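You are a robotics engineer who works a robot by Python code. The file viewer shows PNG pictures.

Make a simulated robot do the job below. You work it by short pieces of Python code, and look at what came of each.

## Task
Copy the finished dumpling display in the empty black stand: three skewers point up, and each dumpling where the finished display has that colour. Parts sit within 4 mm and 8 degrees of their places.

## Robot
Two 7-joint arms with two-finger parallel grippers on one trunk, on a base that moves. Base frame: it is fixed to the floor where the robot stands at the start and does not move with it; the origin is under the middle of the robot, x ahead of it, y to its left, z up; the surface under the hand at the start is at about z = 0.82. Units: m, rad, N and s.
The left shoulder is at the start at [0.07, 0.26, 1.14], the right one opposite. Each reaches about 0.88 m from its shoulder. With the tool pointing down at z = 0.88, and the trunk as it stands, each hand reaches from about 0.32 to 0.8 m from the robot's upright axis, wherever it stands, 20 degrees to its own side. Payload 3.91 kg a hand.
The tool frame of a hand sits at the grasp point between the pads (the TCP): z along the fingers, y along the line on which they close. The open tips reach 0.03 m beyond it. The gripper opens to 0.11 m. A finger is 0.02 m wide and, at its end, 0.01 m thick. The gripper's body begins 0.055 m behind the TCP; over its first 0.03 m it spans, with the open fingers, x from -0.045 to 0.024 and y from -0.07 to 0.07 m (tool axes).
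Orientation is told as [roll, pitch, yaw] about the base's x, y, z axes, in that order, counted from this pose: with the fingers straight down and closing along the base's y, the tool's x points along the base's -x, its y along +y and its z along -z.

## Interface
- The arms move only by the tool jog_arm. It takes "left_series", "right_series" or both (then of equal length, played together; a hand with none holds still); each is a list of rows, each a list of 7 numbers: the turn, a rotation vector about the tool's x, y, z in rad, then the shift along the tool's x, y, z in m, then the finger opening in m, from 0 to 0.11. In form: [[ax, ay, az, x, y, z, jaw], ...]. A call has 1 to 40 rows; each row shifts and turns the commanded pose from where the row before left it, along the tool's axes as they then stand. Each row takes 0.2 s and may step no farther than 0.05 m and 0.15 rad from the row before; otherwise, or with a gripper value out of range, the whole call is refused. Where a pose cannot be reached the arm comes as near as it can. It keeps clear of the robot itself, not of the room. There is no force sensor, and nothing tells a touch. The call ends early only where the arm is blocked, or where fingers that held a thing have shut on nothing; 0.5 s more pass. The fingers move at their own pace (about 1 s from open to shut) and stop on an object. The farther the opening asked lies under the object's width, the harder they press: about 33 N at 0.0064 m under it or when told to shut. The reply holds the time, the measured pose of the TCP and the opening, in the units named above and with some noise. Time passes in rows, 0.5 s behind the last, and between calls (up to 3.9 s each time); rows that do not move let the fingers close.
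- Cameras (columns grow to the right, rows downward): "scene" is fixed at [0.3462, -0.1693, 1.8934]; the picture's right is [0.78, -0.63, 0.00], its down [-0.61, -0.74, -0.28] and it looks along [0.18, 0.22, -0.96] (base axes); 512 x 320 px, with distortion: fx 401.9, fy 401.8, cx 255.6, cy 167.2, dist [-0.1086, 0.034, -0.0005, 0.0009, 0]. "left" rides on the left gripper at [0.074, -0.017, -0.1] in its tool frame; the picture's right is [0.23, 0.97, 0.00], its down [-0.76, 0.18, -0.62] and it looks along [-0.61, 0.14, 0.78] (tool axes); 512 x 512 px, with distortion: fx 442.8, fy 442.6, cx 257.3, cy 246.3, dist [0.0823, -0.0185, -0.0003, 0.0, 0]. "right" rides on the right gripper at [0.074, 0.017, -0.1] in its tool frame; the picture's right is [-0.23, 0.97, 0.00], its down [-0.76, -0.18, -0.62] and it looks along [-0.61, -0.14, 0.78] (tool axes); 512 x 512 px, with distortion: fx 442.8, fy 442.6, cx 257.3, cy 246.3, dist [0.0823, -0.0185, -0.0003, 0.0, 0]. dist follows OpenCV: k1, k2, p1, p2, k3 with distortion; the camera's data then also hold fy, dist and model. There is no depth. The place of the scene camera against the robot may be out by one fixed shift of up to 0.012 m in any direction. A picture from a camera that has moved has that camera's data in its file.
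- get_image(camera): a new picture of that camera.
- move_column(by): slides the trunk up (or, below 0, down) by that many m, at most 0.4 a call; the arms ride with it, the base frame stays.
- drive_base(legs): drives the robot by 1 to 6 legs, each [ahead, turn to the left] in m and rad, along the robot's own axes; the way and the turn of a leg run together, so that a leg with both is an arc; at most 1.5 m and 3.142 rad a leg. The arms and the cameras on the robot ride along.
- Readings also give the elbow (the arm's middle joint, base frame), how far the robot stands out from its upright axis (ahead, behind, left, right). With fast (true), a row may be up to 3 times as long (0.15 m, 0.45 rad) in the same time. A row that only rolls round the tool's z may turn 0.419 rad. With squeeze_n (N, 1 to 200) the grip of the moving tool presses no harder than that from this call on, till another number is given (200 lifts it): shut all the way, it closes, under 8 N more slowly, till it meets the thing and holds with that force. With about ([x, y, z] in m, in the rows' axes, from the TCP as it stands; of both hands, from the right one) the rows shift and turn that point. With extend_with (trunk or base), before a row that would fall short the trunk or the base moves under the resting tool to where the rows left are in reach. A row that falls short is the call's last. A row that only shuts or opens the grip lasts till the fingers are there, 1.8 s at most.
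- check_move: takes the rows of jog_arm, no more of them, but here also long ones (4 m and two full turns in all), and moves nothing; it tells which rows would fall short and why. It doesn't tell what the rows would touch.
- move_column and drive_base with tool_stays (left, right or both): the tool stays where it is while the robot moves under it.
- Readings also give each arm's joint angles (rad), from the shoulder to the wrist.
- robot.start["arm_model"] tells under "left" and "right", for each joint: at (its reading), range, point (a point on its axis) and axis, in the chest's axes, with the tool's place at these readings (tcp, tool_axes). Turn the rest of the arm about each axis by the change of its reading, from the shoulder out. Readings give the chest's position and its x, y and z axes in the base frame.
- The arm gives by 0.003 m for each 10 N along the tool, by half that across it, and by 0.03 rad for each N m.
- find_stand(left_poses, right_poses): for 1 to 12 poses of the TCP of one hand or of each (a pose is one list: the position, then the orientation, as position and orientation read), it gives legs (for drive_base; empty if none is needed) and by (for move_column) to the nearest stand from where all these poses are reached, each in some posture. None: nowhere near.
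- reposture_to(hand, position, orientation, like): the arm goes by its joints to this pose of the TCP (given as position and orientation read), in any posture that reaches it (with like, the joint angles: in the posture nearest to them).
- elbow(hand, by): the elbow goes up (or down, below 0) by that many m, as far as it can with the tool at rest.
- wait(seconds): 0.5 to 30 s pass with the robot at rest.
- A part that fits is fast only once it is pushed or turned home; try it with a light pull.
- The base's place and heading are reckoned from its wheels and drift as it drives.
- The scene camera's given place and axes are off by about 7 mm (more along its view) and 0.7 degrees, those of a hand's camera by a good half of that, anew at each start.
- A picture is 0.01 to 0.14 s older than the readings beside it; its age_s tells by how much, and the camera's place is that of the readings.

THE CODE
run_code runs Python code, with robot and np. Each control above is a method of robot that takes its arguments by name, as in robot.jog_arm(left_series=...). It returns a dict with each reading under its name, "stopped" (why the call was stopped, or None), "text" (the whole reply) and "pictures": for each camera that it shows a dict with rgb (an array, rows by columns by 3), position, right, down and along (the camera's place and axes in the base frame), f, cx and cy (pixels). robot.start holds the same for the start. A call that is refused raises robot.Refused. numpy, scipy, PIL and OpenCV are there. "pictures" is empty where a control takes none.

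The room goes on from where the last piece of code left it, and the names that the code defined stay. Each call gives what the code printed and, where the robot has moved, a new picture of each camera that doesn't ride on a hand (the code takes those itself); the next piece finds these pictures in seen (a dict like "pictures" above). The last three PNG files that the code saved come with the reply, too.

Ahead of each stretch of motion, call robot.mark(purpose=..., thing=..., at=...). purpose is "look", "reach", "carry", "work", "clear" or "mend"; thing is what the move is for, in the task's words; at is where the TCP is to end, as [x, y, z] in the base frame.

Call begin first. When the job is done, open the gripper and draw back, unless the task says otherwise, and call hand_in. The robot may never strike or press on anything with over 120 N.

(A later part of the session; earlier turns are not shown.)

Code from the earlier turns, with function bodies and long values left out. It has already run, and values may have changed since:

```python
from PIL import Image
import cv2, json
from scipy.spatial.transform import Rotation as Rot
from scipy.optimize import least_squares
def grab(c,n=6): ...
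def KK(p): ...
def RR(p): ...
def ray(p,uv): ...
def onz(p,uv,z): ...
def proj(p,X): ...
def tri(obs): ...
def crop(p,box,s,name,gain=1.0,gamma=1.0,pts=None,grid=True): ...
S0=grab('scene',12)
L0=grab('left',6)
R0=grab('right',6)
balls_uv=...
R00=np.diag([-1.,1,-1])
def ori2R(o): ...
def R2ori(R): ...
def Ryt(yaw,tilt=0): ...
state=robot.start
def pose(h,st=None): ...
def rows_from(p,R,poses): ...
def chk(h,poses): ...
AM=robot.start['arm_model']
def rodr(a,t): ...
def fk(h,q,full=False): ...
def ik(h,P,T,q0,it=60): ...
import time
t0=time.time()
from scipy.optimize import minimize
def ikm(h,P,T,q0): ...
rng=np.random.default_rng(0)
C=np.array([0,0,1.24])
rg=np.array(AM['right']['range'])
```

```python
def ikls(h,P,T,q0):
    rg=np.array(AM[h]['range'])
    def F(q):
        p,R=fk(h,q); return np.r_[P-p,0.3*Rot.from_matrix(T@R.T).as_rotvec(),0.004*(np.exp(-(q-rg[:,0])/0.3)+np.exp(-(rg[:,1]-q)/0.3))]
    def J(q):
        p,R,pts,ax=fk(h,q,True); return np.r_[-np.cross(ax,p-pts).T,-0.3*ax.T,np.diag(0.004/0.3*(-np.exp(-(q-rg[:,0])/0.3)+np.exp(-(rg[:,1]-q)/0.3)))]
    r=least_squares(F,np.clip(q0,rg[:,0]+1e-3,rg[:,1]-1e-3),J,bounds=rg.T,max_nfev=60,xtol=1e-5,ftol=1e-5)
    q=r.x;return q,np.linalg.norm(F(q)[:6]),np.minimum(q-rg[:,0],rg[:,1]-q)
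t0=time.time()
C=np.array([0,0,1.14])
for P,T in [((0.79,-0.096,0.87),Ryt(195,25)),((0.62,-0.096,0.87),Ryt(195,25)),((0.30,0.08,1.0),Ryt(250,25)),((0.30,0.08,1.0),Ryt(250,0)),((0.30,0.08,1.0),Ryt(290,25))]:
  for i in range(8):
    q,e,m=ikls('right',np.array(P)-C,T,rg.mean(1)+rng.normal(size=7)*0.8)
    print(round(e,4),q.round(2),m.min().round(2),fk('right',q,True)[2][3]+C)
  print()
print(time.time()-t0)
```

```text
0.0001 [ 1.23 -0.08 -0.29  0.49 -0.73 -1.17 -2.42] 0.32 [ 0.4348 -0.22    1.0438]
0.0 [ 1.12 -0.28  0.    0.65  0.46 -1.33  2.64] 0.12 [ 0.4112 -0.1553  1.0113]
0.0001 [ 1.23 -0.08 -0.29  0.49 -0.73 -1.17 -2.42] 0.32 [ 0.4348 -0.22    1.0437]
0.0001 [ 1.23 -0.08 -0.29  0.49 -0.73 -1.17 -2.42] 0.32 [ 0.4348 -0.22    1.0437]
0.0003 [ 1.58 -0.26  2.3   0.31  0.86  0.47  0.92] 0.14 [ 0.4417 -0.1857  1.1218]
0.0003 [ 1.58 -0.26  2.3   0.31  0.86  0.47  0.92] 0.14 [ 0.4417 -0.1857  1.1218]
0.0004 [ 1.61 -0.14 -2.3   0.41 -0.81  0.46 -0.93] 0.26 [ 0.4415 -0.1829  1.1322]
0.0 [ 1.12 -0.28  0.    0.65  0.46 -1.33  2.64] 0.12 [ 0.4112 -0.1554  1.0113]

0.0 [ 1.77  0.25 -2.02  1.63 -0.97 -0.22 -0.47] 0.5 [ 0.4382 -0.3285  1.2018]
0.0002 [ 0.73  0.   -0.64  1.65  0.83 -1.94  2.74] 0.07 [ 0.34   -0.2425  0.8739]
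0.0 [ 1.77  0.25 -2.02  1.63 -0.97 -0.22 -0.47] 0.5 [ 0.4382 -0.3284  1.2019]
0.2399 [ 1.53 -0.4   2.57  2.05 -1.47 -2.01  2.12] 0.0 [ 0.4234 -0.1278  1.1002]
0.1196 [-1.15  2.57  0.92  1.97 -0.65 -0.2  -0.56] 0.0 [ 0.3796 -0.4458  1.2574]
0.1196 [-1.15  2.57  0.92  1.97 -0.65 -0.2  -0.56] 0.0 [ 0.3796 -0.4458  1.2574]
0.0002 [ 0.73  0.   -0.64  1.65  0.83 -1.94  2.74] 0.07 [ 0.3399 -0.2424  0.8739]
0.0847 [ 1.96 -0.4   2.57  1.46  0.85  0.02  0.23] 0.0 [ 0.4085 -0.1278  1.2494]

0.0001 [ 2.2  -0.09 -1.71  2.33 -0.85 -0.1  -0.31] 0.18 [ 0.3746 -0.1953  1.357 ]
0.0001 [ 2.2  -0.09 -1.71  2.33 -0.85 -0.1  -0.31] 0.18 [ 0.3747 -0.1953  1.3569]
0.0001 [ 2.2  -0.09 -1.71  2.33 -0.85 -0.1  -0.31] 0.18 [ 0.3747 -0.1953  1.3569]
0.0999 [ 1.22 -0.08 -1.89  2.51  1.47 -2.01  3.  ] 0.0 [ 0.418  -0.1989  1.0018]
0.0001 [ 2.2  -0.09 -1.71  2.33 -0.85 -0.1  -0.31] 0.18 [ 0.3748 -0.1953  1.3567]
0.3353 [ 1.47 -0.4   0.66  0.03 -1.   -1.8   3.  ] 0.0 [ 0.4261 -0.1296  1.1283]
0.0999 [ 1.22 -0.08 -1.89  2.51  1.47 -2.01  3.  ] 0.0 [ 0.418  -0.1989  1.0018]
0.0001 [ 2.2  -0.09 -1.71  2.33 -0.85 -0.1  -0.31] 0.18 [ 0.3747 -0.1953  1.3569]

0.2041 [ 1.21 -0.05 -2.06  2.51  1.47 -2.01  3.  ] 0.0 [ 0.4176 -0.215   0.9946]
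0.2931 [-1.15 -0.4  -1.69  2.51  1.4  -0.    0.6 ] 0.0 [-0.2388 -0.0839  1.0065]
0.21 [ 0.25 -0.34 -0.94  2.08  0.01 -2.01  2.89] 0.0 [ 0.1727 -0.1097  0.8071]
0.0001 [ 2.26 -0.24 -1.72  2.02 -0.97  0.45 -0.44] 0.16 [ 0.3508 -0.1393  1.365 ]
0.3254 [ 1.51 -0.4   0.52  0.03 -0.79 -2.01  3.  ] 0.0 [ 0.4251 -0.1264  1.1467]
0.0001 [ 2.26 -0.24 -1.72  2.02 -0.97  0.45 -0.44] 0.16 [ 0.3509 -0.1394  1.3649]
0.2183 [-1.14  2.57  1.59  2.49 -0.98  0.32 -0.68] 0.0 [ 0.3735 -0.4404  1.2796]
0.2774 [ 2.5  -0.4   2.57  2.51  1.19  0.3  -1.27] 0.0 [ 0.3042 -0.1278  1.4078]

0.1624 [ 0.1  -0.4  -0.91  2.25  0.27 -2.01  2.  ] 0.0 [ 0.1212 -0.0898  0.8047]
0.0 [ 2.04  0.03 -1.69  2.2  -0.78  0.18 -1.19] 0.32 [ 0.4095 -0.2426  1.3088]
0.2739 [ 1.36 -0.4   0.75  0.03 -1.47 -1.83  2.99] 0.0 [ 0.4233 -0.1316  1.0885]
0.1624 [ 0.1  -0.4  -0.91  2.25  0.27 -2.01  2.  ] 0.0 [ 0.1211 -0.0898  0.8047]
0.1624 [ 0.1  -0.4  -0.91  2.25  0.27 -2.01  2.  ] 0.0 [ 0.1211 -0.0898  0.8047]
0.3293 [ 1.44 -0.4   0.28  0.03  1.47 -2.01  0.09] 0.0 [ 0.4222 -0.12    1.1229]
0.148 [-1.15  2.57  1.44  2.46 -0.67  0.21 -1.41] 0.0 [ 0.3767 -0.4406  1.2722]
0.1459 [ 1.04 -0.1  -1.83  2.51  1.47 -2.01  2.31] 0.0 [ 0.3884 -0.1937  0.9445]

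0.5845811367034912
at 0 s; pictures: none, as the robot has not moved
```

```python
def marg(h,P,T,b,th,dz,q0=None):
    th=np.radians(th);Rb=Rot.from_euler('z',th).as_matrix();C=np.array([b*np.cos(th/2),b*np.sin(th/2),1.14+dz])
    if q0 is None: q0=[1.9,0.2,-1.8,1.8,-1.0,0.2,0]
    q,e,m=ikls(h,Rb.T@(np.array(P)-C),Rb.T@T,q0)
    return (m.min() if e<1.5e-3 else -e*10),m.argmin()+1,q
LP=[(0.372,0.327,1.0),(0.275,0.30,0.98),(0.275,0.30,0.92),(0.285,0.14,0.98),(0.285,0.14,0.92),(0.318,0.015,0.98),(0.318,0.015,0.92)]
RP=[((0.805,-0.096,0.877),195),((0.774,0.007,0.877),200),((0.62,-0.097,0.877),195),((0.318,0.01,1.02),280),((0.318,0.01,0.89),280),((0.285,0.135,1.02),280),((0.285,0.135,0.89),280)]
for b,th in [(0,0),(0,10),(0,20),(-0.05,10),(-0.05,20),(-0.08,20),(-0.05,30)]:
  for dz in [-0.1,0,0.1,0.2,0.27]:
    s=' '.join('%5.2f(%d)'%marg('left',P,Ryt(-166),b,th,dz)[:2] for P in LP)
    s2=' '.join('%5.2f(%d)'%marg('right',P,Ryt(y,25),b,th,dz)[:2] for P,y in RP)
    print(b,th,'%5.2f'%dz,s,'|',s2)
```

```text
0 0 -0.10  0.20(5) -0.34(4) -0.55(4) -0.02(4) -0.20(4)  0.32(4)  0.26(4) | -0.02(3) -0.02(3)  0.48(5)  0.27(4)  0.15(4)  0.37(2)  0.26(2)
0 0  0.00  0.10(4) -0.62(4) -0.62(4) -0.26(4) -0.27(4)  0.24(4)  0.24(4) | -0.03(3) -0.04(3)  0.49(5)  0.16(4)  0.18(4)  0.29(2)  0.22(2)
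0 0  0.10  0.10(4) -0.55(4) -0.33(4) -0.20(4) -0.03(4)  0.26(4)  0.27(2) | -0.17(3) -0.18(3)  0.53(5)  0.16(4)  0.31(4)  0.23(2)  0.24(2)
0 0  0.20  0.22(4) -0.13(4)  0.09(4)  0.05(4)  0.19(4)  0.26(2)  0.28(2) | -0.40(7) -0.39(7)  0.62(5)  0.26(4)  0.54(4)  0.23(2)  0.31(2)
0 0  0.27  0.36(4)  0.12(4)  0.30(4)  0.22(4)  0.36(5)  0.28(2)  0.31(2) | -0.69(7) -0.69(7)  0.63(2)  0.39(4)  0.67(2)  0.27(2)  0.36(2)
0 10 -0.10  0.31(5)  0.00(4) -0.16(4)  0.12(4)  0.06(4)  0.33(2)  0.28(2) |  0.43(5)  0.44(5)  0.43(5)  0.12(4)  0.00(4)  0.36(4)  0.25(4)
0 10  0.00  0.27(4) -0.23(4) -0.23(4)  0.03(4)  0.03(4)  0.24(2)  0.20(2) |  0.51(5)  0.48(2)  0.46(5)  0.01(4)  0.03(4)  0.26(4)  0.28(4)
0 10  0.10  0.27(4) -0.17(4)  0.00(4)  0.05(4)  0.12(4)  0.17(2)  0.15(2) |  0.55(4)  0.41(2)  0.52(5)  0.01(4)  0.17(4)  0.26(4)  0.36(2)
0 10  0.20  0.37(4)  0.07(4)  0.21(4)  0.19(4)  0.32(4)  0.15(2)  0.16(2) | -0.06(3)  0.21(7)  0.63(5)  0.12(4)  0.41(4)  0.34(2)  0.44(2)
0 10  0.27  0.41(5)  0.24(4)  0.41(4)  0.35(4)  0.36(5)  0.16(2)  0.19(2) | -0.34(3) -0.30(7)  0.76(5)  0.26(4)  0.61(4)  0.39(2)  0.50(2)
0 20 -0.10  0.38(5)  0.15(4)  0.08(4)  0.27(4)  0.21(4)  0.19(2)  0.14(2) |  0.41(5)  0.43(5)  0.35(5) -0.02(4) -0.38(4)  0.23(4)  0.10(4)
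0 20  0.00  0.42(5)  0.06(4)  0.06(4)  0.18(4)  0.18(4)  0.11(2)  0.07(2) |  0.50(5)  0.49(5)  0.40(5) -0.34(4) -0.29(4)  0.12(4)  0.13(4)
0 20  0.10  0.42(5)  0.08(4)  0.15(4)  0.21(4)  0.27(4)  0.05(2)  0.03(2) |  0.60(5)  0.57(5)  0.49(5) -0.36(4)  0.03(4)  0.11(4)  0.27(4)
0 20  0.20  0.41(5)  0.22(4)  0.35(4)  0.30(2)  0.32(2)  0.03(2)  0.04(2) |  0.67(4)  0.68(4)  0.64(5) -0.04(4)  0.29(4)  0.22(4)  0.50(4)
0 20  0.27  0.43(5)  0.38(4)  0.42(5)  0.32(2)  0.35(5)  0.05(2)  0.07(2) |  0.24(4)  0.25(4)  0.79(5)  0.13(4)  0.49(4)  0.36(4)  0.65(2)
-0.05 10 -0.10  0.30(5)  0.16(4)  0.09(4)  0.28(4)  0.21(4)  0.32(2)  0.28(2) | -0.05(3) -0.04(3)  0.44(5)  0.26(4)  0.14(4)  0.48(4)  0.37(4)
-0.05 10  0.00  0.35(5)  0.07(4)  0.07(4)  0.19(4)  0.19(4)  0.26(2)  0.23(2) | -0.05(3) -0.04(3)  0.48(5)  0.15(4)  0.17(4)  0.38(4)  0.40(4)
-0.05 10  0.10  0.37(5)  0.09(4)  0.16(4)  0.21(4)  0.28(4)  0.21(2)  0.19(2) | -0.19(3) -0.18(3)  0.54(5)  0.15(4)  0.31(4)  0.38(4)  0.43(2)
-0.05 10  0.20  0.39(5)  0.23(4)  0.36(4)  0.34(4)  0.40(5)  0.19(2)  0.19(2) | -0.47(3) -0.41(7)  0.65(5)  0.26(4)  0.53(4)  0.42(2)  0.48(2)
-0.05 10  0.27  0.42(5)  0.39(4)  0.44(5)  0.40(5)  0.40(5)  0.20(2)  0.21(2) | -0.74(3) -0.70(7)  0.77(5)  0.39(4)  0.72(4)  0.45(2)  0.50(2)
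-0.05 20 -0.10  0.37(5)  0.33(4)  0.27(4)  0.43(4)  0.37(4)  0.17(2)  0.14(2) |  0.41(5)  0.42(5)  0.37(5)  0.12(4) -0.02(4)  0.34(4)  0.22(4)
-0.05 20  0.00  0.40(5)  0.25(4)  0.25(4)  0.35(4)  0.35(4)  0.12(2)  0.09(2) |  0.51(5)  0.50(5)  0.43(5)  0.00(4)  0.02(4)  0.23(4)  0.25(4)
-0.05 20  0.10  0.41(5)  0.27(4)  0.33(4)  0.36(2)  0.35(2)  0.07(2)  0.06(2) |  0.49(4)  0.51(4)  0.52(5)  0.00(4)  0.16(4)  0.23(4)  0.38(4)
-0.05 20  0.20  0.42(5)  0.39(4)  0.41(5)  0.34(2)  0.35(2)  0.06(2)  0.06(2) | -0.09(3) -0.08(3)  0.67(5)  0.11(4)  0.40(4)  0.33(4)  0.60(4)
-0.05 20  0.27  0.43(5)  0.42(5)  0.44(5)  0.35(2)  0.37(2)  0.06(2)  0.08(2) | -0.37(3) -0.36(3)  0.79(5)  0.25(4)  0.60(4)  0.46(4)  0.66(2)
-0.08 20 -0.10  0.33(3)  0.41(5)  0.38(4)  0.47(2)  0.44(2)  0.15(2)  0.13(2) |  0.14(3)  0.21(3)  0.39(5)  0.20(4)  0.08(4)  0.41(4)  0.30(4)
-0.08 20  0.00  0.39(3)  0.36(4)  0.36(4)  0.42(2)  0.39(2)  0.11(2)  0.09(2) |  0.21(3)  0.27(3)  0.45(5)  0.09(4)  0.11(4)  0.31(4)  0.33(4)
-0.08 20  0.10  0.40(5)  0.38(4)  0.42(5)  0.37(2)  0.36(2)  0.08(2)  0.07(2) | -0.06(3) -0.05(3)  0.54(5)  0.09(4)  0.25(4)  0.31(4)  0.46(4)
-0.08 20  0.20  0.42(5)  0.41(5)  0.42(5)  0.36(2)  0.36(2)  0.06(2)  0.06(2) | -0.34(3) -0.32(3)  0.68(5)  0.20(4)  0.47(4)  0.41(4)  0.64(5)
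-0.08 20  0.27  0.43(5)  0.43(5)  0.45(5)  0.36(2)  0.37(2)  0.06(2)  0.07(2) | -0.62(3) -0.60(3)  0.79(5)  0.33(4)  0.67(4)  0.53(4)  0.66(2)
-0.05 30 -0.10  0.39(3)  0.46(5)  0.45(4)  0.34(2)  0.31(2)  0.03(2)  0.00(2) |  0.38(5)  0.40(5)  0.28(5) -0.03(4) -0.39(4)  0.20(4)  0.07(4)
-0.05 30  0.00  0.43(3)  0.43(4)  0.43(4)  0.28(2)  0.25(2) -0.06(2) -0.12(2) |  0.49(5)  0.48(5)  0.36(5) -0.35(4) -0.30(4)  0.09(4)  0.10(4)
-0.05 30  0.10  0.43(5)  0.45(4)  0.44(5)  0.23(2)  0.22(2) -0.15(2) -0.16(2) |  0.61(5)  0.59(5)  0.50(5) -0.37(4)  0.03(4)  0.08(4)  0.24(4)
-0.05 30  0.20  0.42(5)  0.43(5)  0.42(5)  0.21(2)  0.22(2) -0.15(2) -0.12(2) |  0.59(4)  0.64(4)  0.69(5) -0.05(4)  0.28(4)  0.19(4)  0.47(4)
-0.05 30  0.27  0.42(5)  0.42(5)  0.44(5)  0.22(2)  0.24(2) -0.11(2) -0.07(2) | -0.04(3) -0.02(3)  0.84(5)  0.12(4)  0.49(4)  0.33(4)  0.67(4)
at 0 s; pictures: none, as the robot has not moved
```

```python
robot.mark(purpose='reach',thing='first skewer in the rack',at=[0.372,0.322,0.94])
state=robot.move_column(by=0.27,tool_stays='left')
print(state['text'])
L1=grab('left',3);R1=grab('right',3)
print(L1['position'],L1['sd'])
crop(R1,(0,0,512,512),2,'a.png')
print(chk('left',[((0.40,0.33,1.09),Ryt(-76)),((0.372,0.322,0.93),Ryt(-76)),((0.372,0.322,0.99),Ryt(-76)),((0.318,0.012,0.99),Ryt(-76)),((0.318,0.012,0.93),Ryt(-76)),((0.318,0.012,1.02),Ryt(-76)),((0.275,0.30,1.01),Ryt(-76)),((0.275,0.30,0.93),Ryt(-76)),((0.275,0.30,0.99),Ryt(-76)),((0.285,0.14,1.02),Ryt(-76))]))
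```

```text
time: 4.5
left_position: [0.5757, 0.266, 1.1307]
left_orientation: [-0.001, -0.001, 0.001]
left_grip_width: 0.1101
left_joint angles: [1.855, 0.473, -2.18, 1.564, -1.098, 0.257, 2.644]
left_elbow: [0.4078, 0.4116, 1.4887]
right_position: [0.3549, -0.1579, 1.3734]
right_orientation: [0.003, -0.001, -0.002]
right_grip_width: 0.1102
right_joint angles: [2.316, 0.478, -1.59, 2.318, -1.318, 0.7, -2.786]
right_elbow: [0.3264, -0.4076, 1.6467]
trunk travel left (down, up): [-0.92, 0.02]
robot x, y, heading: [-0.0042, -0.0008, 0.002]
stands out: [0.627, 0.284, 0.493, 0.469]
chest position: [0.0002, 0.0009, 1.4096]
chest axes: [[1.0, 0.0, -0.0002], [0.0, 1.0, 0.0], [0.0002, 0.0, 1.0]]
[0.5017 0.2482 1.2308] [0. 0. 0.]
every row is in reach
at 4 s; pictures: scene, a.png
```

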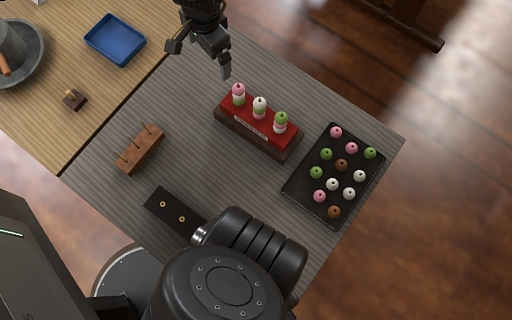

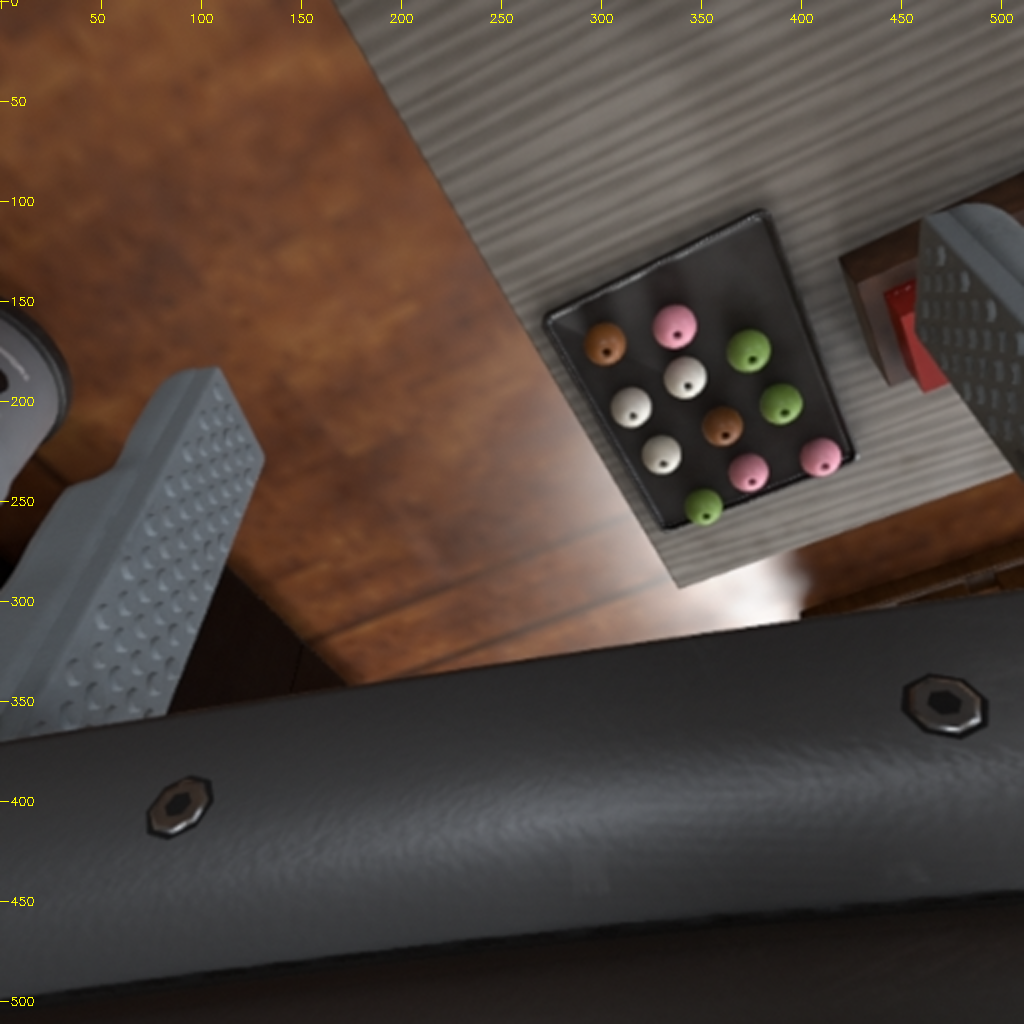

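```python
from scipy.spatial.transform import Slerp
from scipy.ndimage import gaussian_filter1d
cmd={}
for h in ['left','right']:
    p,R=pose(h); cmd[h]=[p,R,0.11]
def plan(h,wps,v=0.042,w=0.14,blend=0.012,nmin=2):
    p,R,j=cmd[h]
    P=np.array([p]+[np.array(a[0],float) for a in wps]);Q=Rot.from_matrix([R]+[a[1] for a in wps]);Jw=np.array([j]+[a[2] for a in wps])
    d=[max(np.linalg.norm(P[i+1]-P[i])/(wps[i][3] if len(wps[i])>3 else v),(Q[i].inv()*Q[i+1]).magnitude()/w,1e-3) for i in range(len(wps))]
    s=np.r_[0,np.cumsum(d)]
    T=s[-1];N=1000;u=np.linspace(0,T,N)
    X=np.array([np.interp(u,s,P[:,k]) for k in range(3)]).T
    sg=blend/v/T*N
    if len(wps)>1 and sg>0.5:
        Xp=np.r_[2*X[0]-X[:0:-1],X,2*X[-1]-X[-2::-1]]
        X=gaussian_filter1d(Xp,min(sg,N/5),axis=0)[N-1:2*N-1]
    n=max(nmin,int(np.ceil(T+1.6)))
    while True:
        sp=np.minimum(1,np.minimum((np.arange(n)+0.8)/2,(n-np.arange(n)-0.4)/2.5))
        if sp.sum()>=T: break
        n+=1
    t=np.minimum(np.cumsum(sp)/sp.sum()*T,T)
    sl=Slerp(s,Q)
    return [(np.array([np.interp(a,u,X[:,k]) for k in range(3)]),sl(a).as_matrix(),float(np.interp(a,s,Jw))) for a in t]
log=[]
def run(plans,verbose=True,**kw):
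    global state
    n=max(len(v) for v in plans.values());args={}
    for h,ps in plans.items():
        ps=ps+[ps[-1]]*(n-len(ps))
        args[h+'_series']=rows_from(cmd[h][0],cmd[h][1],ps)
    state=robot.jog_arm(**args,**kw);log.append(state)
    for h,ps in plans.items():
        cmd[h]=list(ps[-1]);p,R=pose(h)
        if verbose: print(h,n,'rows; t',state['time'],'pos',p,'err mm',np.round((p-cmd[h][0])*1e3,1),'rot err',Rot.from_matrix(R@cmd[h][1].T).as_rotvec().round(3),'grip',state[h+'_grip_width'],'q',state[h+'_joint angles'],'chest',state['chest position'],'stopped',state['stopped'])
    if state['stopped']: print(state['text']); raise RuntimeError(state['stopped'])
    return state
def go(h,wps,v=0.042,w=0.14,blend=0.012,nmin=2,**kw): return run({h:plan(h,wps,v,w,blend,nmin)},**kw)
def jaw(h,j,**kw): return run({h:[(cmd[h][0],cmd[h][1],j)]},**kw)
def snap(h,n=4):
    q=grab(h,n); q['tcp'],q['R']=pose(h); q['jaw']=state[h+'_grip_width']; q['cmd']=[np.array(c) for c in cmd[h]]; return q
QL=Ryt(-76)
go('left',[((0.385,0.335,1.075),QL,0.08)])
L2=snap('left')
print(state['pictures'].keys(), L2['R'].T@(L2['position']-L2['tcp']))
crop(L2,(0,0,512,512),2,'a.png')
```

```text
left 12 rows; t 7.4 pos [0.3843 0.334  1.0762] err mm [-0.7 -1.   1.2] rot err [ 0.002 -0.003 -0.001] grip 0.0799 q [1.801, 0.873, -2.22, 2.264, -1.11, -0.176, 1.546] chest [-0.0001, 0.0005, 1.408] stopped None
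dict_keys([]) [ 0.0742 -0.0174 -0.1009]
at 7 s; pictures: scene, a.png
```

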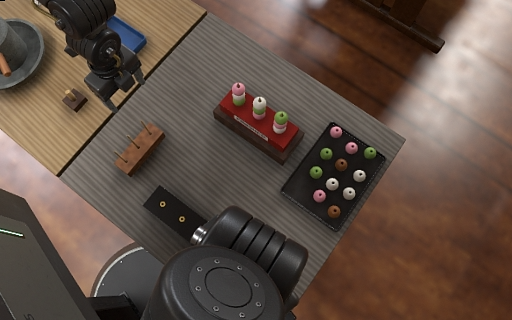

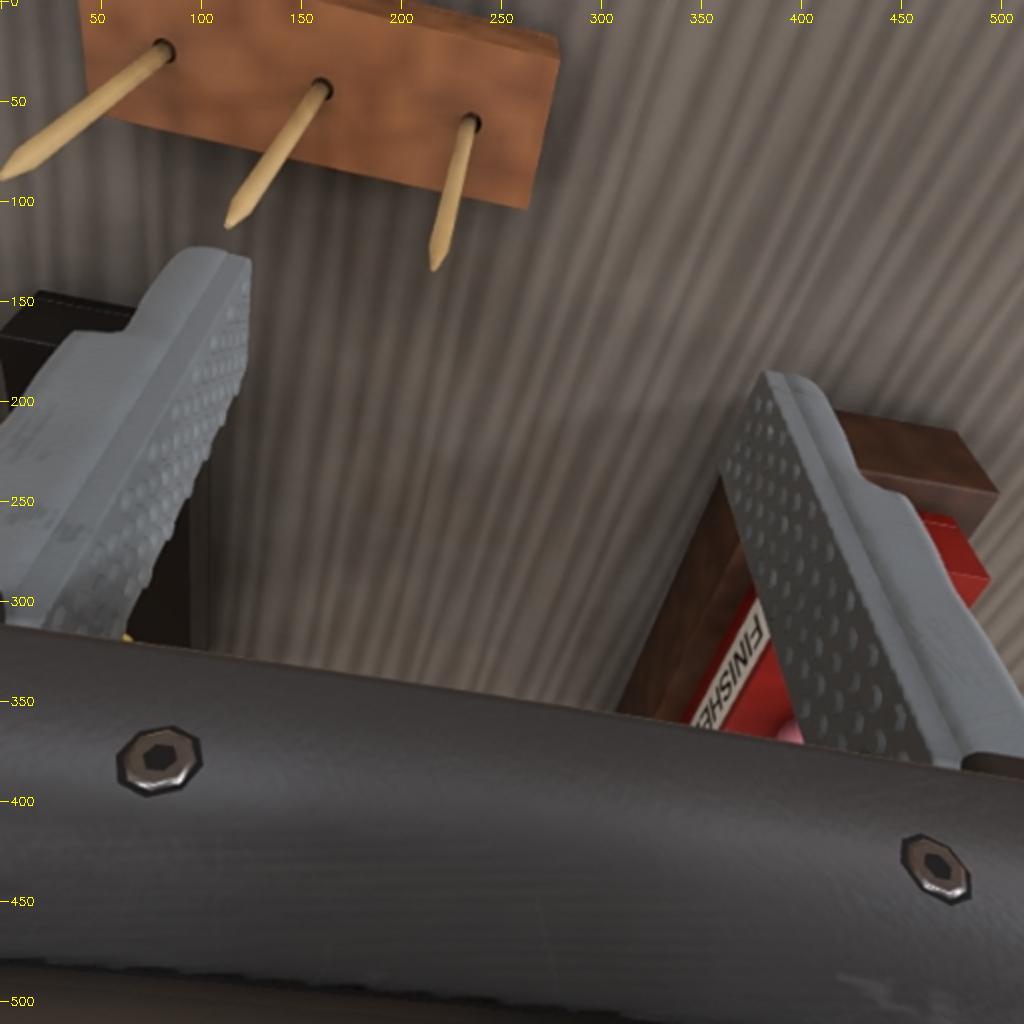

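```python
crop(L2,(100,20,290,145),7,'a.png')
print('k1',tri([(S0,(150,133.3)),(L2,(234.7,61.3))]))
print('k2',tri([(S0,(138,147.2)),(L2,(160.6,44.2))]))
print('k3',tri([(S0,(126,161.2)),(L2,(81.3,25.3))]))
print('t1',tri([(S0,(140.5,120.3)),(L2,(216.6,134.5))]))
print('t2',tri([(S0,(126.6,135)),(L2,(112.8,113.2))]))
print('r1',tri([(S0,(163,131.7)),(L2,(263.3,104.2))]))
print('red corner',tri([(L0,(232,18.5)),(S0,(219,103.7))]))
print('red corner far',tri([(L0,(236.5,123.6)),(L2,(494.3,288.8))]))
print('riser corner far',tri([(L0,(256.5,119.3)),(L2,(499,245.8))]))
for n,uv0,uv1 in [('b2',(320,288.3),(302.2,171.6)),('p3',(370.5,278.6),(337,163)),('g3',(422.7,293.6),(374,175))]:
    print(n,tri([(R0,uv0),(R1,uv1)]))
for p,st in [(L0,robot.start)]:
    t,R=pose('left',st);print(R.T@(p['position']-t),R.T@RR(p))
print(L2['R'].T@RR(L2))
print({k:v for k,v in robot.start['pictures']['left'].items() if k!='rgb'})
```

```text
k1 (array([0.374 , 0.3187, 0.879 ]), [array([ 0.5, -0.5]), array([-2.8, -1.3])])
k2 (array([0.3272, 0.3064, 0.878 ]), [array([ 1.1, -0.7]), array([-5.4, -3.1])])
k3 (array([0.2804, 0.294 , 0.8767]), [array([ 1.6, -0.7]), array([-7.7, -5. ])])
t1 (array([0.3718, 0.3136, 0.9804]), [array([ 0.4, -0.3]), array([-2.4, -1. ])])
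t2 (array([0.3247, 0.3022, 0.9817]), [array([ 1. , -0.6]), array([-6.4, -3.2])])
r1 (array([0.4041, 0.3015, 0.8755]), [array([ 0.3, -0.4]), array([-1.9, -0.7])])
red corner (array([0.5629, 0.2462, 0.9318]), [array([ 1.1, -5.7]), array([ 0.9, -0.7])])
red corner far (array([0.6383, 0.2621, 0.9111]), [array([-0.7, -1. ]), array([ 1.2, -0. ])])
riser corner far (array([0.6488, 0.2801, 0.869 ]), [array([-0.5, -0.7]), array([ 1. , -0.1])])
b2 (array([ 0.6376, -0.1492,  0.844 ]), [array([-0.5,  0.1]), array([ 0.4, -0.1])])
p3 (array([ 0.6346, -0.0933,  0.845 ]), [array([-0.8,  0.2]), array([ 0.6, -0.2])])
g3 (array([ 0.6678, -0.0392,  0.848 ]), [array([-0.7,  0.2]), array([ 0.5, -0.2])])
[ 0.0733 -0.0173 -0.1002] [[ 0.2268 -0.7621 -0.6064]
 [ 0.9739  0.177   0.1418]
 [-0.0007 -0.6228  0.7824]]
[[ 0.2266 -0.7622 -0.6064]
 [ 0.974   0.1782  0.1399]
 [ 0.0014 -0.6223  0.7827]]
{'position': array([0.5013, 0.2469, 1.2328]), 'right': array([-0.2278,  0.9738, -0.0004]), 'down': array([0.7613, 0.1784, 0.6234]), 'along': array([ 0.6071,  0.1416, -0.7819]), 'f': 442.8, 'cx': 257.3, 'cy': 246.3, 'fy': 442.6, 'dist': array([ 0.0823, -0.0185, -0.0003,  0.    ,  0.    ]), 'model': 'radial', 'age_s': 0.038}
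at 7 s; pictures: a.png
```

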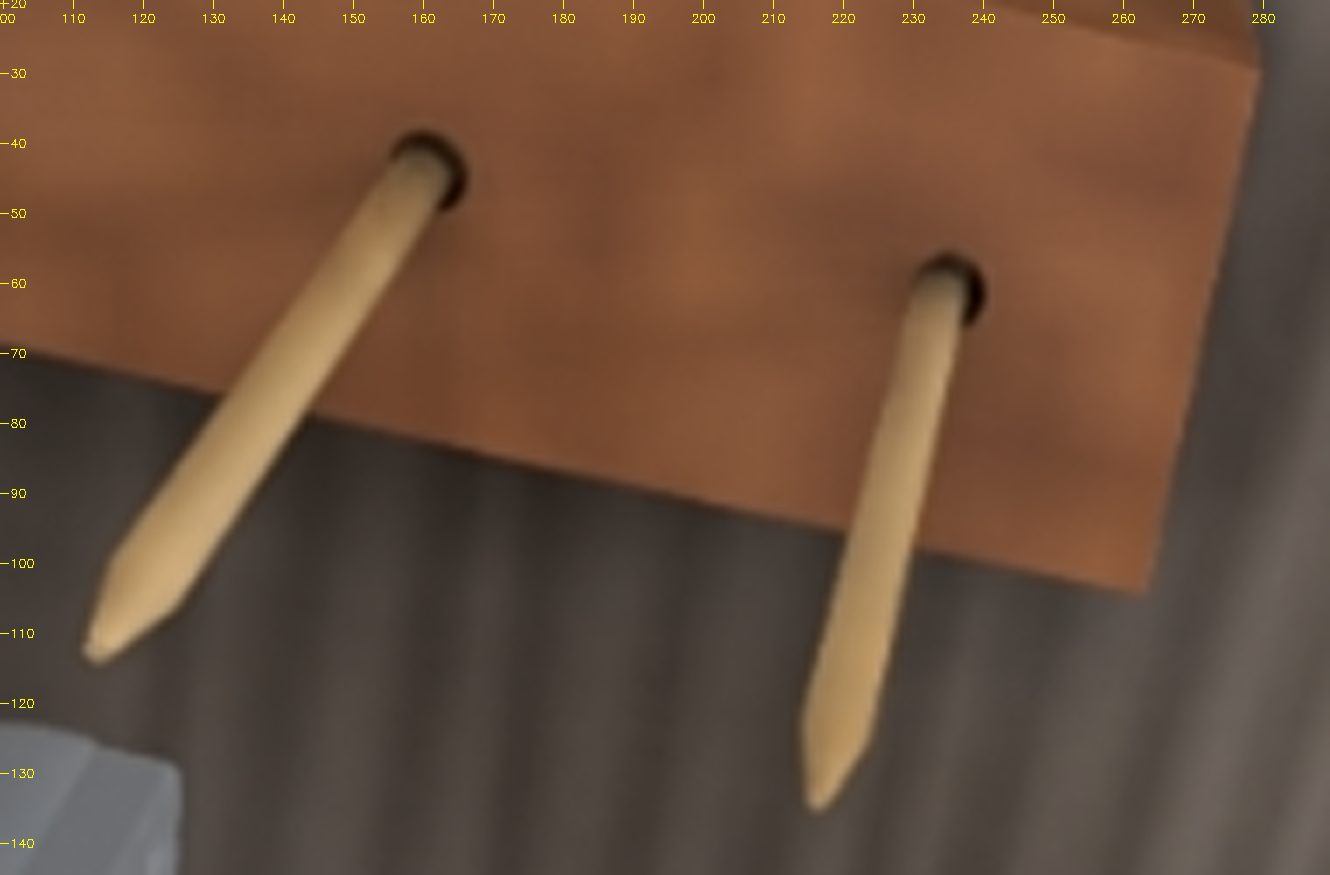

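```python
PIC=dict(S0=S0,L0=L0,L1=L1,L2=L2,R0=R0,R1=R1)
def mont(items,name,r=10,s=10,cols=6,gamma=0.7):
    tiles=[]
    for n,k,uv in items:
        p=PIC[k];W=2*r*s
        M=np.array([[1/s,0,uv[0]-(W/2)/s],[0,1/s,uv[1]-(W/2)/s]])
        a=cv2.warpAffine(p['rgb'].astype(np.float32),M,(W,W),flags=cv2.INTER_CUBIC|cv2.WARP_INVERSE_MAP)
        a=np.clip(a,0,None);a=(a/max(a.max(),1))**gamma*255
        a=np.ascontiguousarray(a.astype(np.uint8));c=W//2
        for d in [-1,1]:
            cv2.line(a,(c+d*10,c),(c+d*20,c),(0,255,255),1);cv2.line(a,(c,c+d*10),(c,c+d*20),(0,255,255),1)
        cv2.circle(a,(c,c),1,(0,255,255),-1)
        cv2.putText(a,'%s %s %.1f,%.1f'%(n,k,*uv),(2,12),0,0.42,(255,255,0),1);a[:1]=255;a[:,:1]=255
        tiles.append(a)
    while len(tiles)%cols: tiles.append(tiles[0]*0)
    Image.fromarray(np.vstack([np.hstack(tiles[i:i+cols]) for i in range(0,len(tiles),cols)])).save(name)
OBS=[('k1','S0',(150,133.3)),('k1','L2',(235.1,61.3)),('k2','S0',(138,147.2)),('k2','L2',(160.5,44.0)),('k3','S0',(126,161.2)),('k3','L2',(81.3,25.3)),
('t1','S0',(140.5,120.3)),('t1','L2',(216.4,134.0)),('t2','S0',(126.6,135)),('t2','L2',(113.0,112.8)),('r1','S0',(163,131.7)),('r1','L2',(263.3,104.4)),
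('r2','S0',(127,173.5)),('r2','L2',(45,56.5)),('r4','S0',(149.5,121.6)),('r4','L2',(279.7,29.7)),
('redNL','L0',(232,18.5)),('redNL','S0',(219,103.7)),('redFL','L0',(236.5,123.6)),('redFL','L2',(494.3,288.8)),('risFL','L0',(256.5,119.3)),('risFL','L2',(499,245.8)),
('tipL','S0',(238,82.5)),('tipL','L0',(146,145)),('tabFR','S0',(405.5,139.3)),('tabFR','R1',(339,293.5)),('risNRb','S0',(282,165)),('risNRb','R1',(419,129)),('risNRb','R0',(490,234)),
('redFR','S0',(298.7,128.2)),('redFR','R1',(461.5,195.5)),('redNR','S0',(283.3,147.7)),('redNR','R1',(443,147)),('c1b','L2',(19.5,145.5)),('risFLb','L2',(478.7,215.3)),('r4b','L2',(278.5,18.5))]
mont(OBS,'a.png')
FO=[('a','L0',(73,117.5)),('b','L0',(73.5,174)),('c','L0',(426,194.5)),('d','L0',(399,240.5)),('a','L2',(125,129)),('b','L2',(123,183)),('c','L2',(382,185.5)),('d','L2',(358.5,232)),('a','R0',(108.5,184)),('b','R0',(132.3,230)),('c','R0',(460.5,108)),('d','R0',(457.5,165))]
mont(FO,'b.png',r=14,cols=4)
```

```text
at 7 s; pictures: a.png, b.png
```

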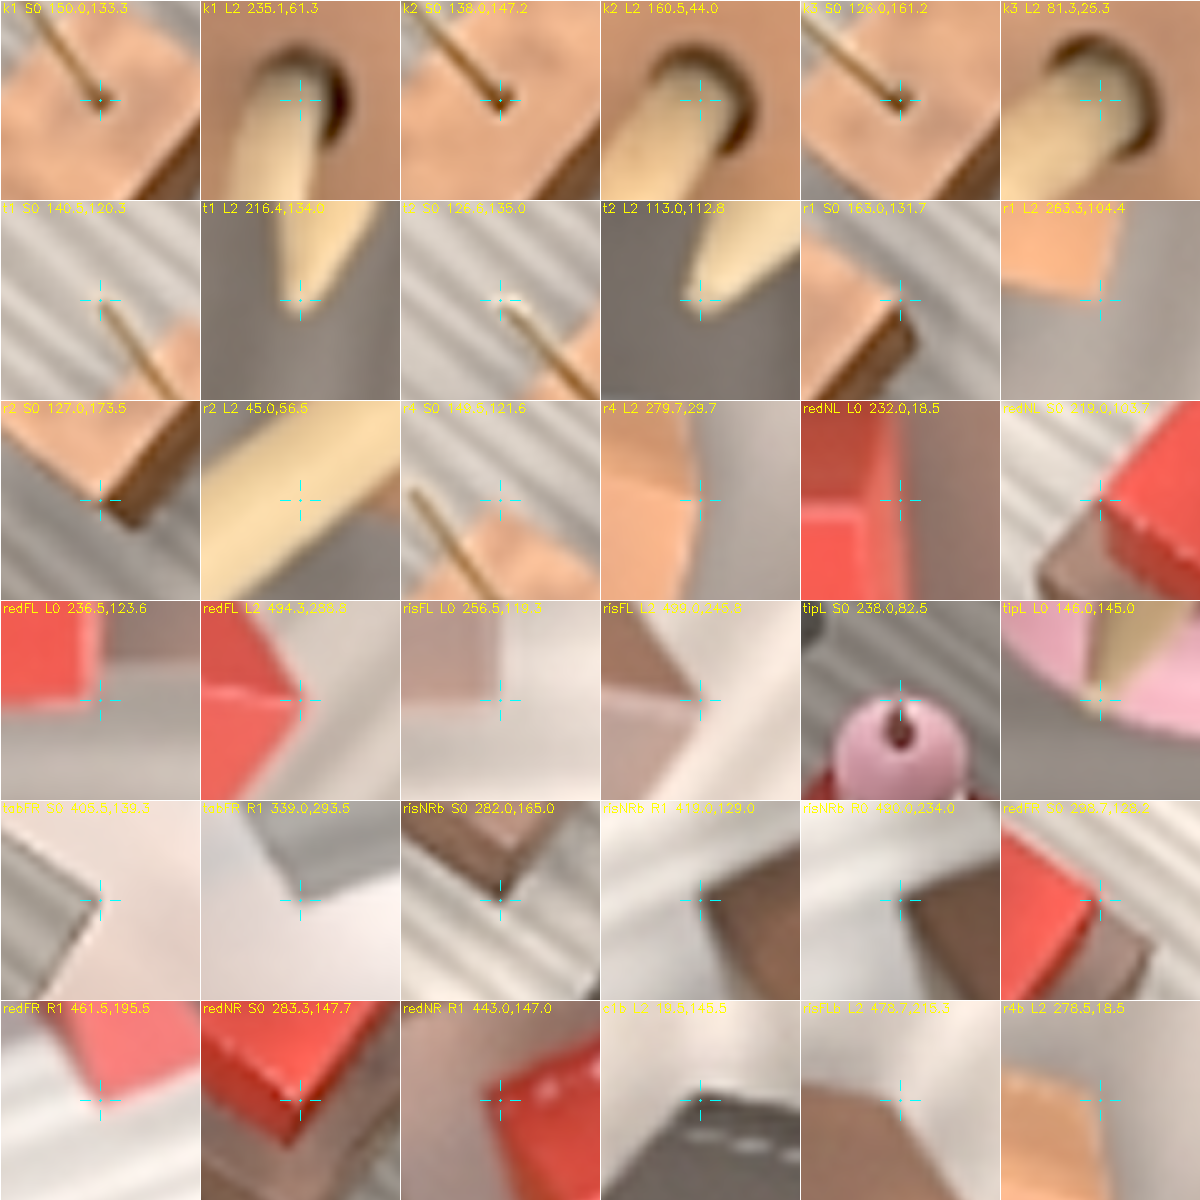

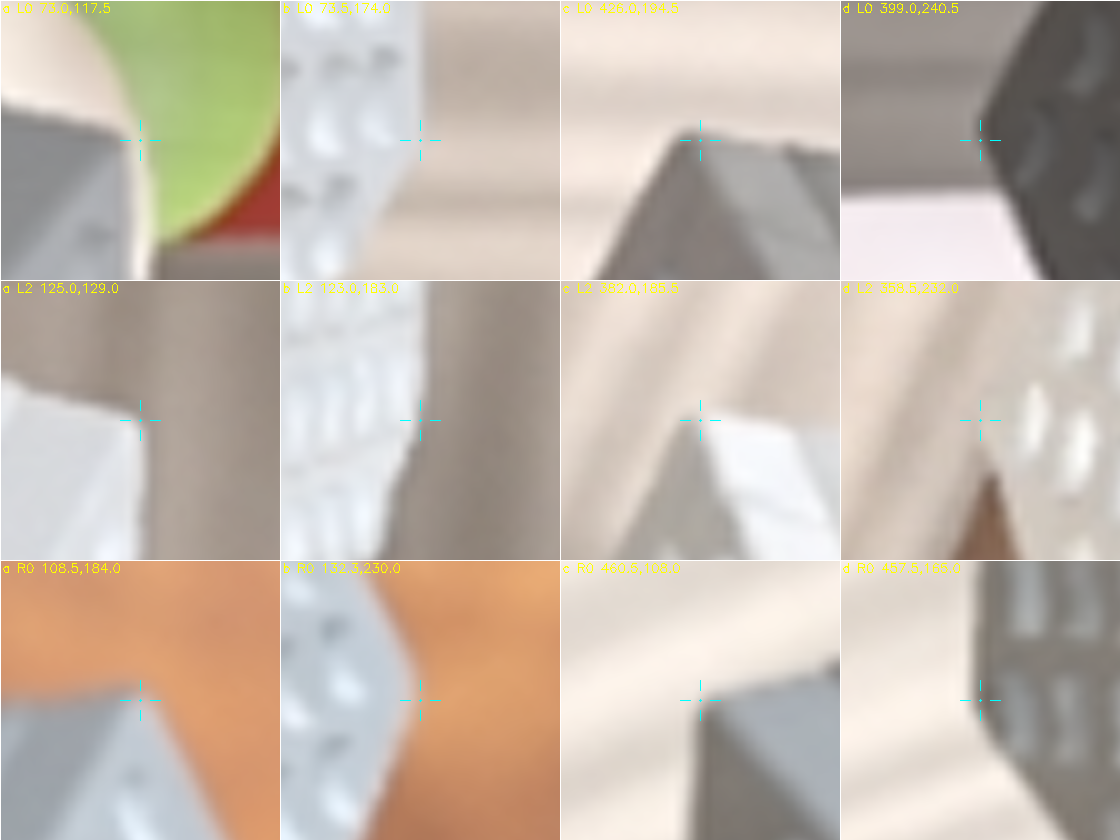

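```python
from scipy.ndimage import map_coordinates
def rays_c(p,uv):
    n=cv2.undistortPointsIter(np.array(uv,float).reshape(-1,1,2),KK(p),np.array(p['dist']),None,None,(3,50,1e-9))[:,0]
    d=np.c_[n,np.ones(len(n))];return d/np.linalg.norm(d,axis=1)[:,None]
def proj_c(p,Y):
    Y=np.atleast_2d(Y);x=Y[:,0]/Y[:,2];y=Y[:,1]/Y[:,2];k1,k2,p1,p2,_=p['dist'];r2=x*x+y*y;f=1+k1*r2+k2*r2*r2
    return np.c_[p['f']*(x*f+2*p1*x*y+p2*(r2+2*x*x))+p['cx'],p['fy']*(y*f+p1*(r2+2*y*y)+2*p2*x*y)+p['cy']]
def edges(p,pts,nrm,half=3,sign=0,chan=None):
    t=np.arange(-half,half+.01,0.1)
    xy=pts[:,None,:]+t[None,:,None]*nrm[:,None,:]
    prof=np.stack([map_coordinates(p['rgb'][:,:,c],[xy[...,1],xy[...,0]],order=3,mode='nearest') for c in range(3)],-1)
    g=gaussian_filter1d(prof,5,axis=1,order=1,mode='nearest')*10
    m=np.linalg.norm(g,axis=2) if sign==0 else sign*(g@np.array(chan if chan is not None else [.58,.58,.58]))
    i=m.argmax(1);ok=(i>3)&(i<len(t)-4)
    return pts+t[i][:,None]*nrm,m.max(1)*ok
def ballfit(p,uv,r,half=3,arcs=None,thr=8):
    d=rays_c(p,[uv])[0];a=r/p['f']*d[2]**1.5
    th=np.radians(np.arange(0,360,4))
    if arcs: th=np.radians(np.concatenate([np.arange(x,y,3) for x,y in arcs]))
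    for hf in [half,2]:
        e1=np.cross([0,1,0],d);e1/=np.linalg.norm(e1);e2=np.cross(d,e1)
        ring=lambda a:proj_c(p,np.cos(a)*d+np.sin(a)*(np.cos(th)[:,None]*e1+np.sin(th)[:,None]*e2))
        P=ring(a);N=ring(a*1.01)-P;N/=np.linalg.norm(N,axis=1)[:,None]
        E,m=edges(p,P,N,hf);E=E[m>thr];D=rays_c(p,E)
        def F(x):
            c=np.array([x[0],x[1],1]);c/=np.linalg.norm(c);return (np.arccos(D@c)-x[2])*p['f']
        s=least_squares(F,[d[0]/d[2],d[1]/d[2],a],loss='cauchy',f_scale=0.4,x_scale=1e-3)
        d=np.array([s.x[0],s.x[1],1]);d/=np.linalg.norm(d);a=s.x[2]
    return dict(uv=proj_c(p,d)[0],d=d,a=a,E=E[np.abs(s.fun)<0.8],res=np.median(np.abs(s.fun)))
OBS=[('k1','S0',(150.1,133.4)),('k1','L2',(234.9,61.0)),('k2','S0',(138,147.2)),('k2','L2',(160.5,44.0)),('k3','S0',(126,161.2)),('k3','L2',(81.1,25.1)),
('t1','S0',(140.2,119.9),1),('t1','L2',(216.5,133.8)),('t2','S0',(126.4,134.6),1),('t2','L2',(113.2,112.7)),('r1','S0',(163,131.7)),('r1','L2',(263.3,104.5)),
('r4','S0',(149.5,121.9)),('r4','L2',(279.7,29.5)),
('redNL','L0',(231.2,19.3),1),('redNL','S0',(218.8,103.7)),('redFL','L0',(236.3,124),1),('redFL','L2',(494.5,289),1),('risFL','L0',(256.5,119.3)),('risFL','L2',(499.2,245.8)),
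('tabFR','S0',(405.7,139.3)),('tabFR','R1',(339,294)),('risNRb','S0',(282.1,165.2)),('risNRb','R1',(419,128.7)),('risNRb','R0',(490,233.6)),
('redFR','S0',(298.7,128.1)),('redFR','R1',(461.5,195.8)),('redNR','S0',(283.3,147.8)),('redNR','R1',(444,147.2),1)]
R1uv=dict(b2=(302.2,171.6),p3=(337,163),g3=(374,175),w2=(342,188.5),w3=(315.3,203.5),g2=(390,202),b1=(361,213),w1=(330.5,227),p1=(410,228.5),p2=(374,236),g1=(351.5,253))
R0uv=dict(b2=(320,288.3),p3=(370.5,278.6),g3=(422.7,293.6))
BF={}
for k,D,r in [('S0',balls_uv,6.5),('R1',R1uv,10.3),('R0',R0uv,15)]:
    for n,uv in D.items():
        f=ballfit(PIC[k],uv,r,2.5);BF[n,k]=f;OBS.append((n,k,tuple(f['uv']),0.3))
for k,uv,r in [('S0',(238.1,88.4),6.7),('L0',(156.8,118.5),30)]:
    f=ballfit(PIC[k],uv,r);BF['dp',k]=f;OBS.append(('dp',k,tuple(f['uv']),0.3))
FO=[('a','L0',(72,117.0)),('b','L0',(73.4,175)),('c','L0',(424.2,193.5)),('d','L0',(398.4,240.3)),('a','L2',(125.3,129)),('b','L2',(123.2,183.5)),('c','L2',(380.6,184.5)),('d','L2',(358,231)),('a','R0',(108.9,182.8)),('b','R0',(132.5,229.5)),('c','R0',(460.2,107.8)),('d','R0',(457.2,166))]
CT={'L':np.array([0.0735,-0.0172,-0.1003]),'R':np.array([0.0735,0.0172,-0.1003])}
def orth(M):
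    u,s,vt=np.linalg.svd(M);return u@vt
CR={'L':orth(np.array([[0.2267,-0.7621,-0.6064],[0.974,0.1774,0.1411],[0,-0.6226,0.7825]])),'R':orth(np.array([[-0.2267,-0.7621,-0.6064],[0.974,-0.1774,-0.1411],[0,-0.6226,0.7825]]))}
def toolof(k):
    p=PIC[k];R=RR(p)@CR[k[0]].T;return p['position']-R@CT[k[0]],R
for n,k,uv in FO:
    d=CR[k[0]]@rays_c(PIC[k],[uv])[0];print(n,k,CT[k[0]]+d*(0.03-CT[k[0]][2])/d[2])
rv=lambda v:cv2.Rodrigues(np.array(v,float))[0]
SAMEZ=[['k1','k2','k3','r1','r4'],['redNL','redFL','redFR','redNR'],['tabFR','risNRb'],list(balls_uv),['t1','t2']]
for k in ['L0','L1','R0','R1']: PIC[k]['jaw']=0.11
PTS={};CAL={'S':np.zeros(6),'L':np.zeros(6),'R':np.zeros(6)};DP={}
def campose(k,cal=None,dp=None):
    cal=CAL[k[0]] if cal is None else cal
    if k[0]=='S': return PIC[k]['position']+cal[:3],rv(cal[3:])@RR(PIC[k])
    if 'tool' not in PIC[k]: PIC[k]['tool']=toolof(k)
    t,R=PIC[k]['tool'];dp=DP.get(k,np.zeros(6)) if dp is None else dp
    t=t+dp[:3];R=rv(dp[3:])@R
    return t+R@(CT[k[0]]+cal[:3]),R@rv(cal[3:])@CR[k[0]]
def cam(k):
    c,R=campose(k);q=dict(PIC[k]);q.update(position=c,right=R[:,0],down=R[:,1],along=R[:,2]);return q
def BA(show=(),sp=0.0004,sr=0.0015):
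    global FPAR
    names=sorted({o[0] for o in OBS});names=[n for n in names if sum(o[0]==n for o in OBS)>1]
    obs=[o for o in OBS if o[0] in names]
    pics=sorted({o[1] for o in obs});hp=[k for k in pics if k[0]!='S']
    X0=[PTS[n] if n in PTS else tri([(cam(o[1]),o[2]) for o in obs if o[0]==n])[0] for n in names]
    by={k:(np.array([names.index(o[0]) for o in obs if o[1]==k]),np.array([o[2] for o in obs if o[1]==k]),np.array([o[3] if len(o)>3 else 0.4 for o in obs if o[1]==k])) for k in pics}
    x0=np.r_[CAL['S'],CAL['L'],CAL['R'],0.01,0.03,0,np.zeros(6*len(hp)),np.ravel(X0)];o2=21+6*len(hp)
    def F(x,det=False):
        cal=dict(S=x[:6],L=x[6:12],R=x[12:18]);X=x[o2:].reshape(-1,3);dp=x[21:o2].reshape(-1,6)
        r=[cal['S']/np.r_[[0.008,0.008,0.012],[0.009]*3],cal['L']/np.r_[[0.003]*3,[0.005]*3],cal['R']/np.r_[[0.003]*3,[0.005]*3],(x[18:21]-[0.01,0.03,0])/[0.002,0.001,0.0007],(dp/np.r_[[sp]*3,[sr]*3]).ravel()]
        for k in pics:
            c,R=campose(k,cal[k[0]],dp[hp.index(k)] if k in hp else None);i,uv,s=by[k]
            e=proj_c(PIC[k],(X[i]-c)@R)-uv;r.append((e/s[:,None]).ravel())
            if det:
                for a,b,ss in zip(i,e,s):
                    if np.abs(b).max()>2*ss: print('  big',names[a],k,b.round(2))
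        for n,k,uv in FO:
            h=k[0];P=np.array([x[18]*(1 if n in 'ac' else -1),(PIC[k]['jaw']/2+x[20])*(1 if n in 'cd' else -1),x[19]])
            e=proj_c(PIC[k],(P-CT[h]-cal[h][:3])@(rv(cal[h][3:])@CR[h]))[0]-uv;r.append(e/0.7)
            if det and np.abs(e).max()>1.4: print('  finger',n,k,e.round(2))
        for g in SAMEZ:
            i=[names.index(n) for n in g if n in names]
            if len(i)>1: r.append((X[i,2]-X[i,2].mean())/0.0002)
        return np.concatenate(r)
    s=least_squares(F,x0,loss='soft_l1',f_scale=2,x_scale=1e-3,max_nfev=30);x=s.x;F(x,True)
    sd=np.sqrt(np.diag(np.linalg.pinv(s.jac.T@s.jac)))
    CAL.update(S=x[:6],L=x[6:12],R=x[12:18]);FPAR=x[18:21]
    for i,k in enumerate(hp): DP[k]=x[21+6*i:27+6*i]
    for i,n in enumerate(names): PTS[n]=x[o2+3*i:o2+3*i+3]
    print('cost',round(s.cost,1),len(s.fun)-len(x),'fing',FPAR)
    for i,k in enumerate('SLR'): print(k,CAL[k],'sd',sd[6*i:6*i+6])
    for i,n in enumerate(names):
        if show=='all' or n in show: print(n,PTS[n],sd[o2+3*i:o2+3*i+3])
BA('all')
for (n,k),f in BF.items():
    if k!='S0': print(n,k,round(np.linalg.norm(PTS[n]-campose(k)[0])*np.sin(f['a'])*2e3,2),round(f['res'],2))
```

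```text
a L0 [ 0.0083 -0.0592  0.03  ]
b L0 [-0.012  -0.0594  0.03  ]
c L0 [0.0077 0.0563 0.03  ]
d L0 [-0.0129  0.0564  0.03  ]
a L2 [ 0.0082 -0.0437  0.03  ]
b L2 [-0.0115 -0.0436  0.03  ]
c L2 [0.0078 0.0406 0.03  ]
d L2 [-0.0122  0.0404  0.03  ]
a R0 [ 0.0102 -0.0485  0.03  ]
b R0 [-0.0096 -0.0486  0.03  ]
c R0 [0.0099 0.064  0.03  ]
d R0 [-0.0098  0.0642  0.03  ]
  big redNR R1 [3.88 7.91]
  big redFR S0 [ 0.4  -1.17]
  big redNR S0 [-0.12  1.32]
cost 53.0 82 fing [0.0098 0.0275 0.0013]
S [ 0.0084 -0.0055 -0.0142  0.0022 -0.0027  0.0084] sd [0.005  0.0057 0.0035 0.0055 0.0053 0.0029]
L [ 0.0002  0.0018  0.0003  0.0014  0.0007 -0.0037] sd [0.0009 0.0006 0.0016 0.0031 0.0035 0.0022]
R [-0.0001 -0.0083 -0.0027 -0.0028  0.0001 -0.0019] sd [0.0007 0.0005 0.0016 0.0027 0.0032 0.0021]
b1 [ 0.727  -0.0734  0.8588] [0.0024 0.0015 0.0035]
b2 [ 0.6279 -0.1554  0.8587] [0.002  0.0012 0.0035]
dp [0.6126 0.2166 0.9894] [0.0012 0.0006 0.0029]
g1 [ 0.811  -0.0972  0.8588] [0.0028 0.0016 0.0035]
g2 [ 0.7162 -0.0252  0.8588] [0.0023 0.0015 0.0035]
g3 [ 0.6606 -0.0474  0.8588] [0.0021 0.0014 0.0035]
k1 [0.3789 0.3158 0.8645] [0.0007 0.0008 0.0026]
k2 [0.3315 0.3027 0.8646] [0.0008 0.0008 0.0026]
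k3 [0.284  0.2896 0.8646] [0.0011 0.0009 0.0026]
p1 [0.7788 0.0051 0.8588] [0.0025 0.0017 0.0035]
p2 [ 0.7813 -0.0555  0.8588] [0.0026 0.0016 0.0035]
p3 [ 0.6257 -0.1009  0.8588] [0.0019 0.0012 0.0035]
r1 [0.4093 0.2986 0.8645] [0.0008 0.0008 0.0026]
r4 [0.3963 0.3459 0.8645] [0.0007 0.0007 0.0026]
redFL [0.6368 0.2645 0.9136] [0.0014 0.0009 0.0025]
redFR [0.6907 0.0644 0.9137] [0.0018 0.0014 0.0026]
redNL [0.5693 0.2474 0.9136] [0.0009 0.0008 0.0026]
redNR [0.6195 0.0434 0.9136] [0.0022 0.0023 0.0026]
risFL [0.6473 0.2824 0.8713] [0.0011 0.0009 0.0026]
risNRb [0.6086 0.0253 0.8399] [0.002  0.0016 0.0038]
t1 [0.3757 0.3108 0.9716] [0.0006 0.0011 0.0029]
t2 [0.3284 0.2979 0.9716] [0.0007 0.0013 0.0029]
tabFR [ 0.9274 -0.1304  0.8399] [0.0037 0.0018 0.0038]
w1 [ 0.7447 -0.1262  0.8588] [0.0025 0.0015 0.0035]
w2 [ 0.6731 -0.0981  0.8588] [0.0022 0.0014 0.0035]
w3 [ 0.6909 -0.1444  0.8588] [0.0023 0.0014 0.0035]
b2 R1 31.91 0.1
p3 R1 32.35 0.09
g3 R1 32.49 0.08
w2 R1 32.77 0.02
w3 R1 32.46 0.09
g2 R1 32.61 0.09
b1 R1 32.51 0.1
w1 R1 32.71 0.09
p1 R1 32.09 0.09
p2 R1 32.52 0.09
g1 R1 32.11 0.2
b2 R0 31.64 0.11
p3 R0 31.85 0.1
g3 R0 31.99 0.19
dp L0 32.63 0.09
at 7 s; pictures: none, as the robot has not moved
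```

```python
go('left',[((0.3775,0.3135,1.012),QL,0.036)])
PIC['L3']=snap('left');crop(PIC['L3'],(0,0,512,512),2,'a.png',pts=proj(cam('L3'),[PTS[n] for n in ['k1','k2','k3','t1','t2','r1','r4']]))
print(toolof('L3')[0],PIC['L3']['tcp'],toolof('L2')[0],PIC['L2']['tcp'])
```

```text
left 4 rows; t 8.7 pos [0.3782 0.3128 1.0142] err mm [ 0.7 -0.7  2.2] rot err [0.004 0.002 0.002] grip 0.036 q [1.583, 0.799, -2.182, 2.18, -1.059, -0.321, 1.538] chest [0.0008, 0.0012, 1.4107] stopped None
[0.3763 0.3116 1.0132] [0.3782 0.3128 1.0142] [0.3838 0.3346 1.0768] [0.3843 0.334  1.0762]
at 9 s; pictures: scene, a.png
```

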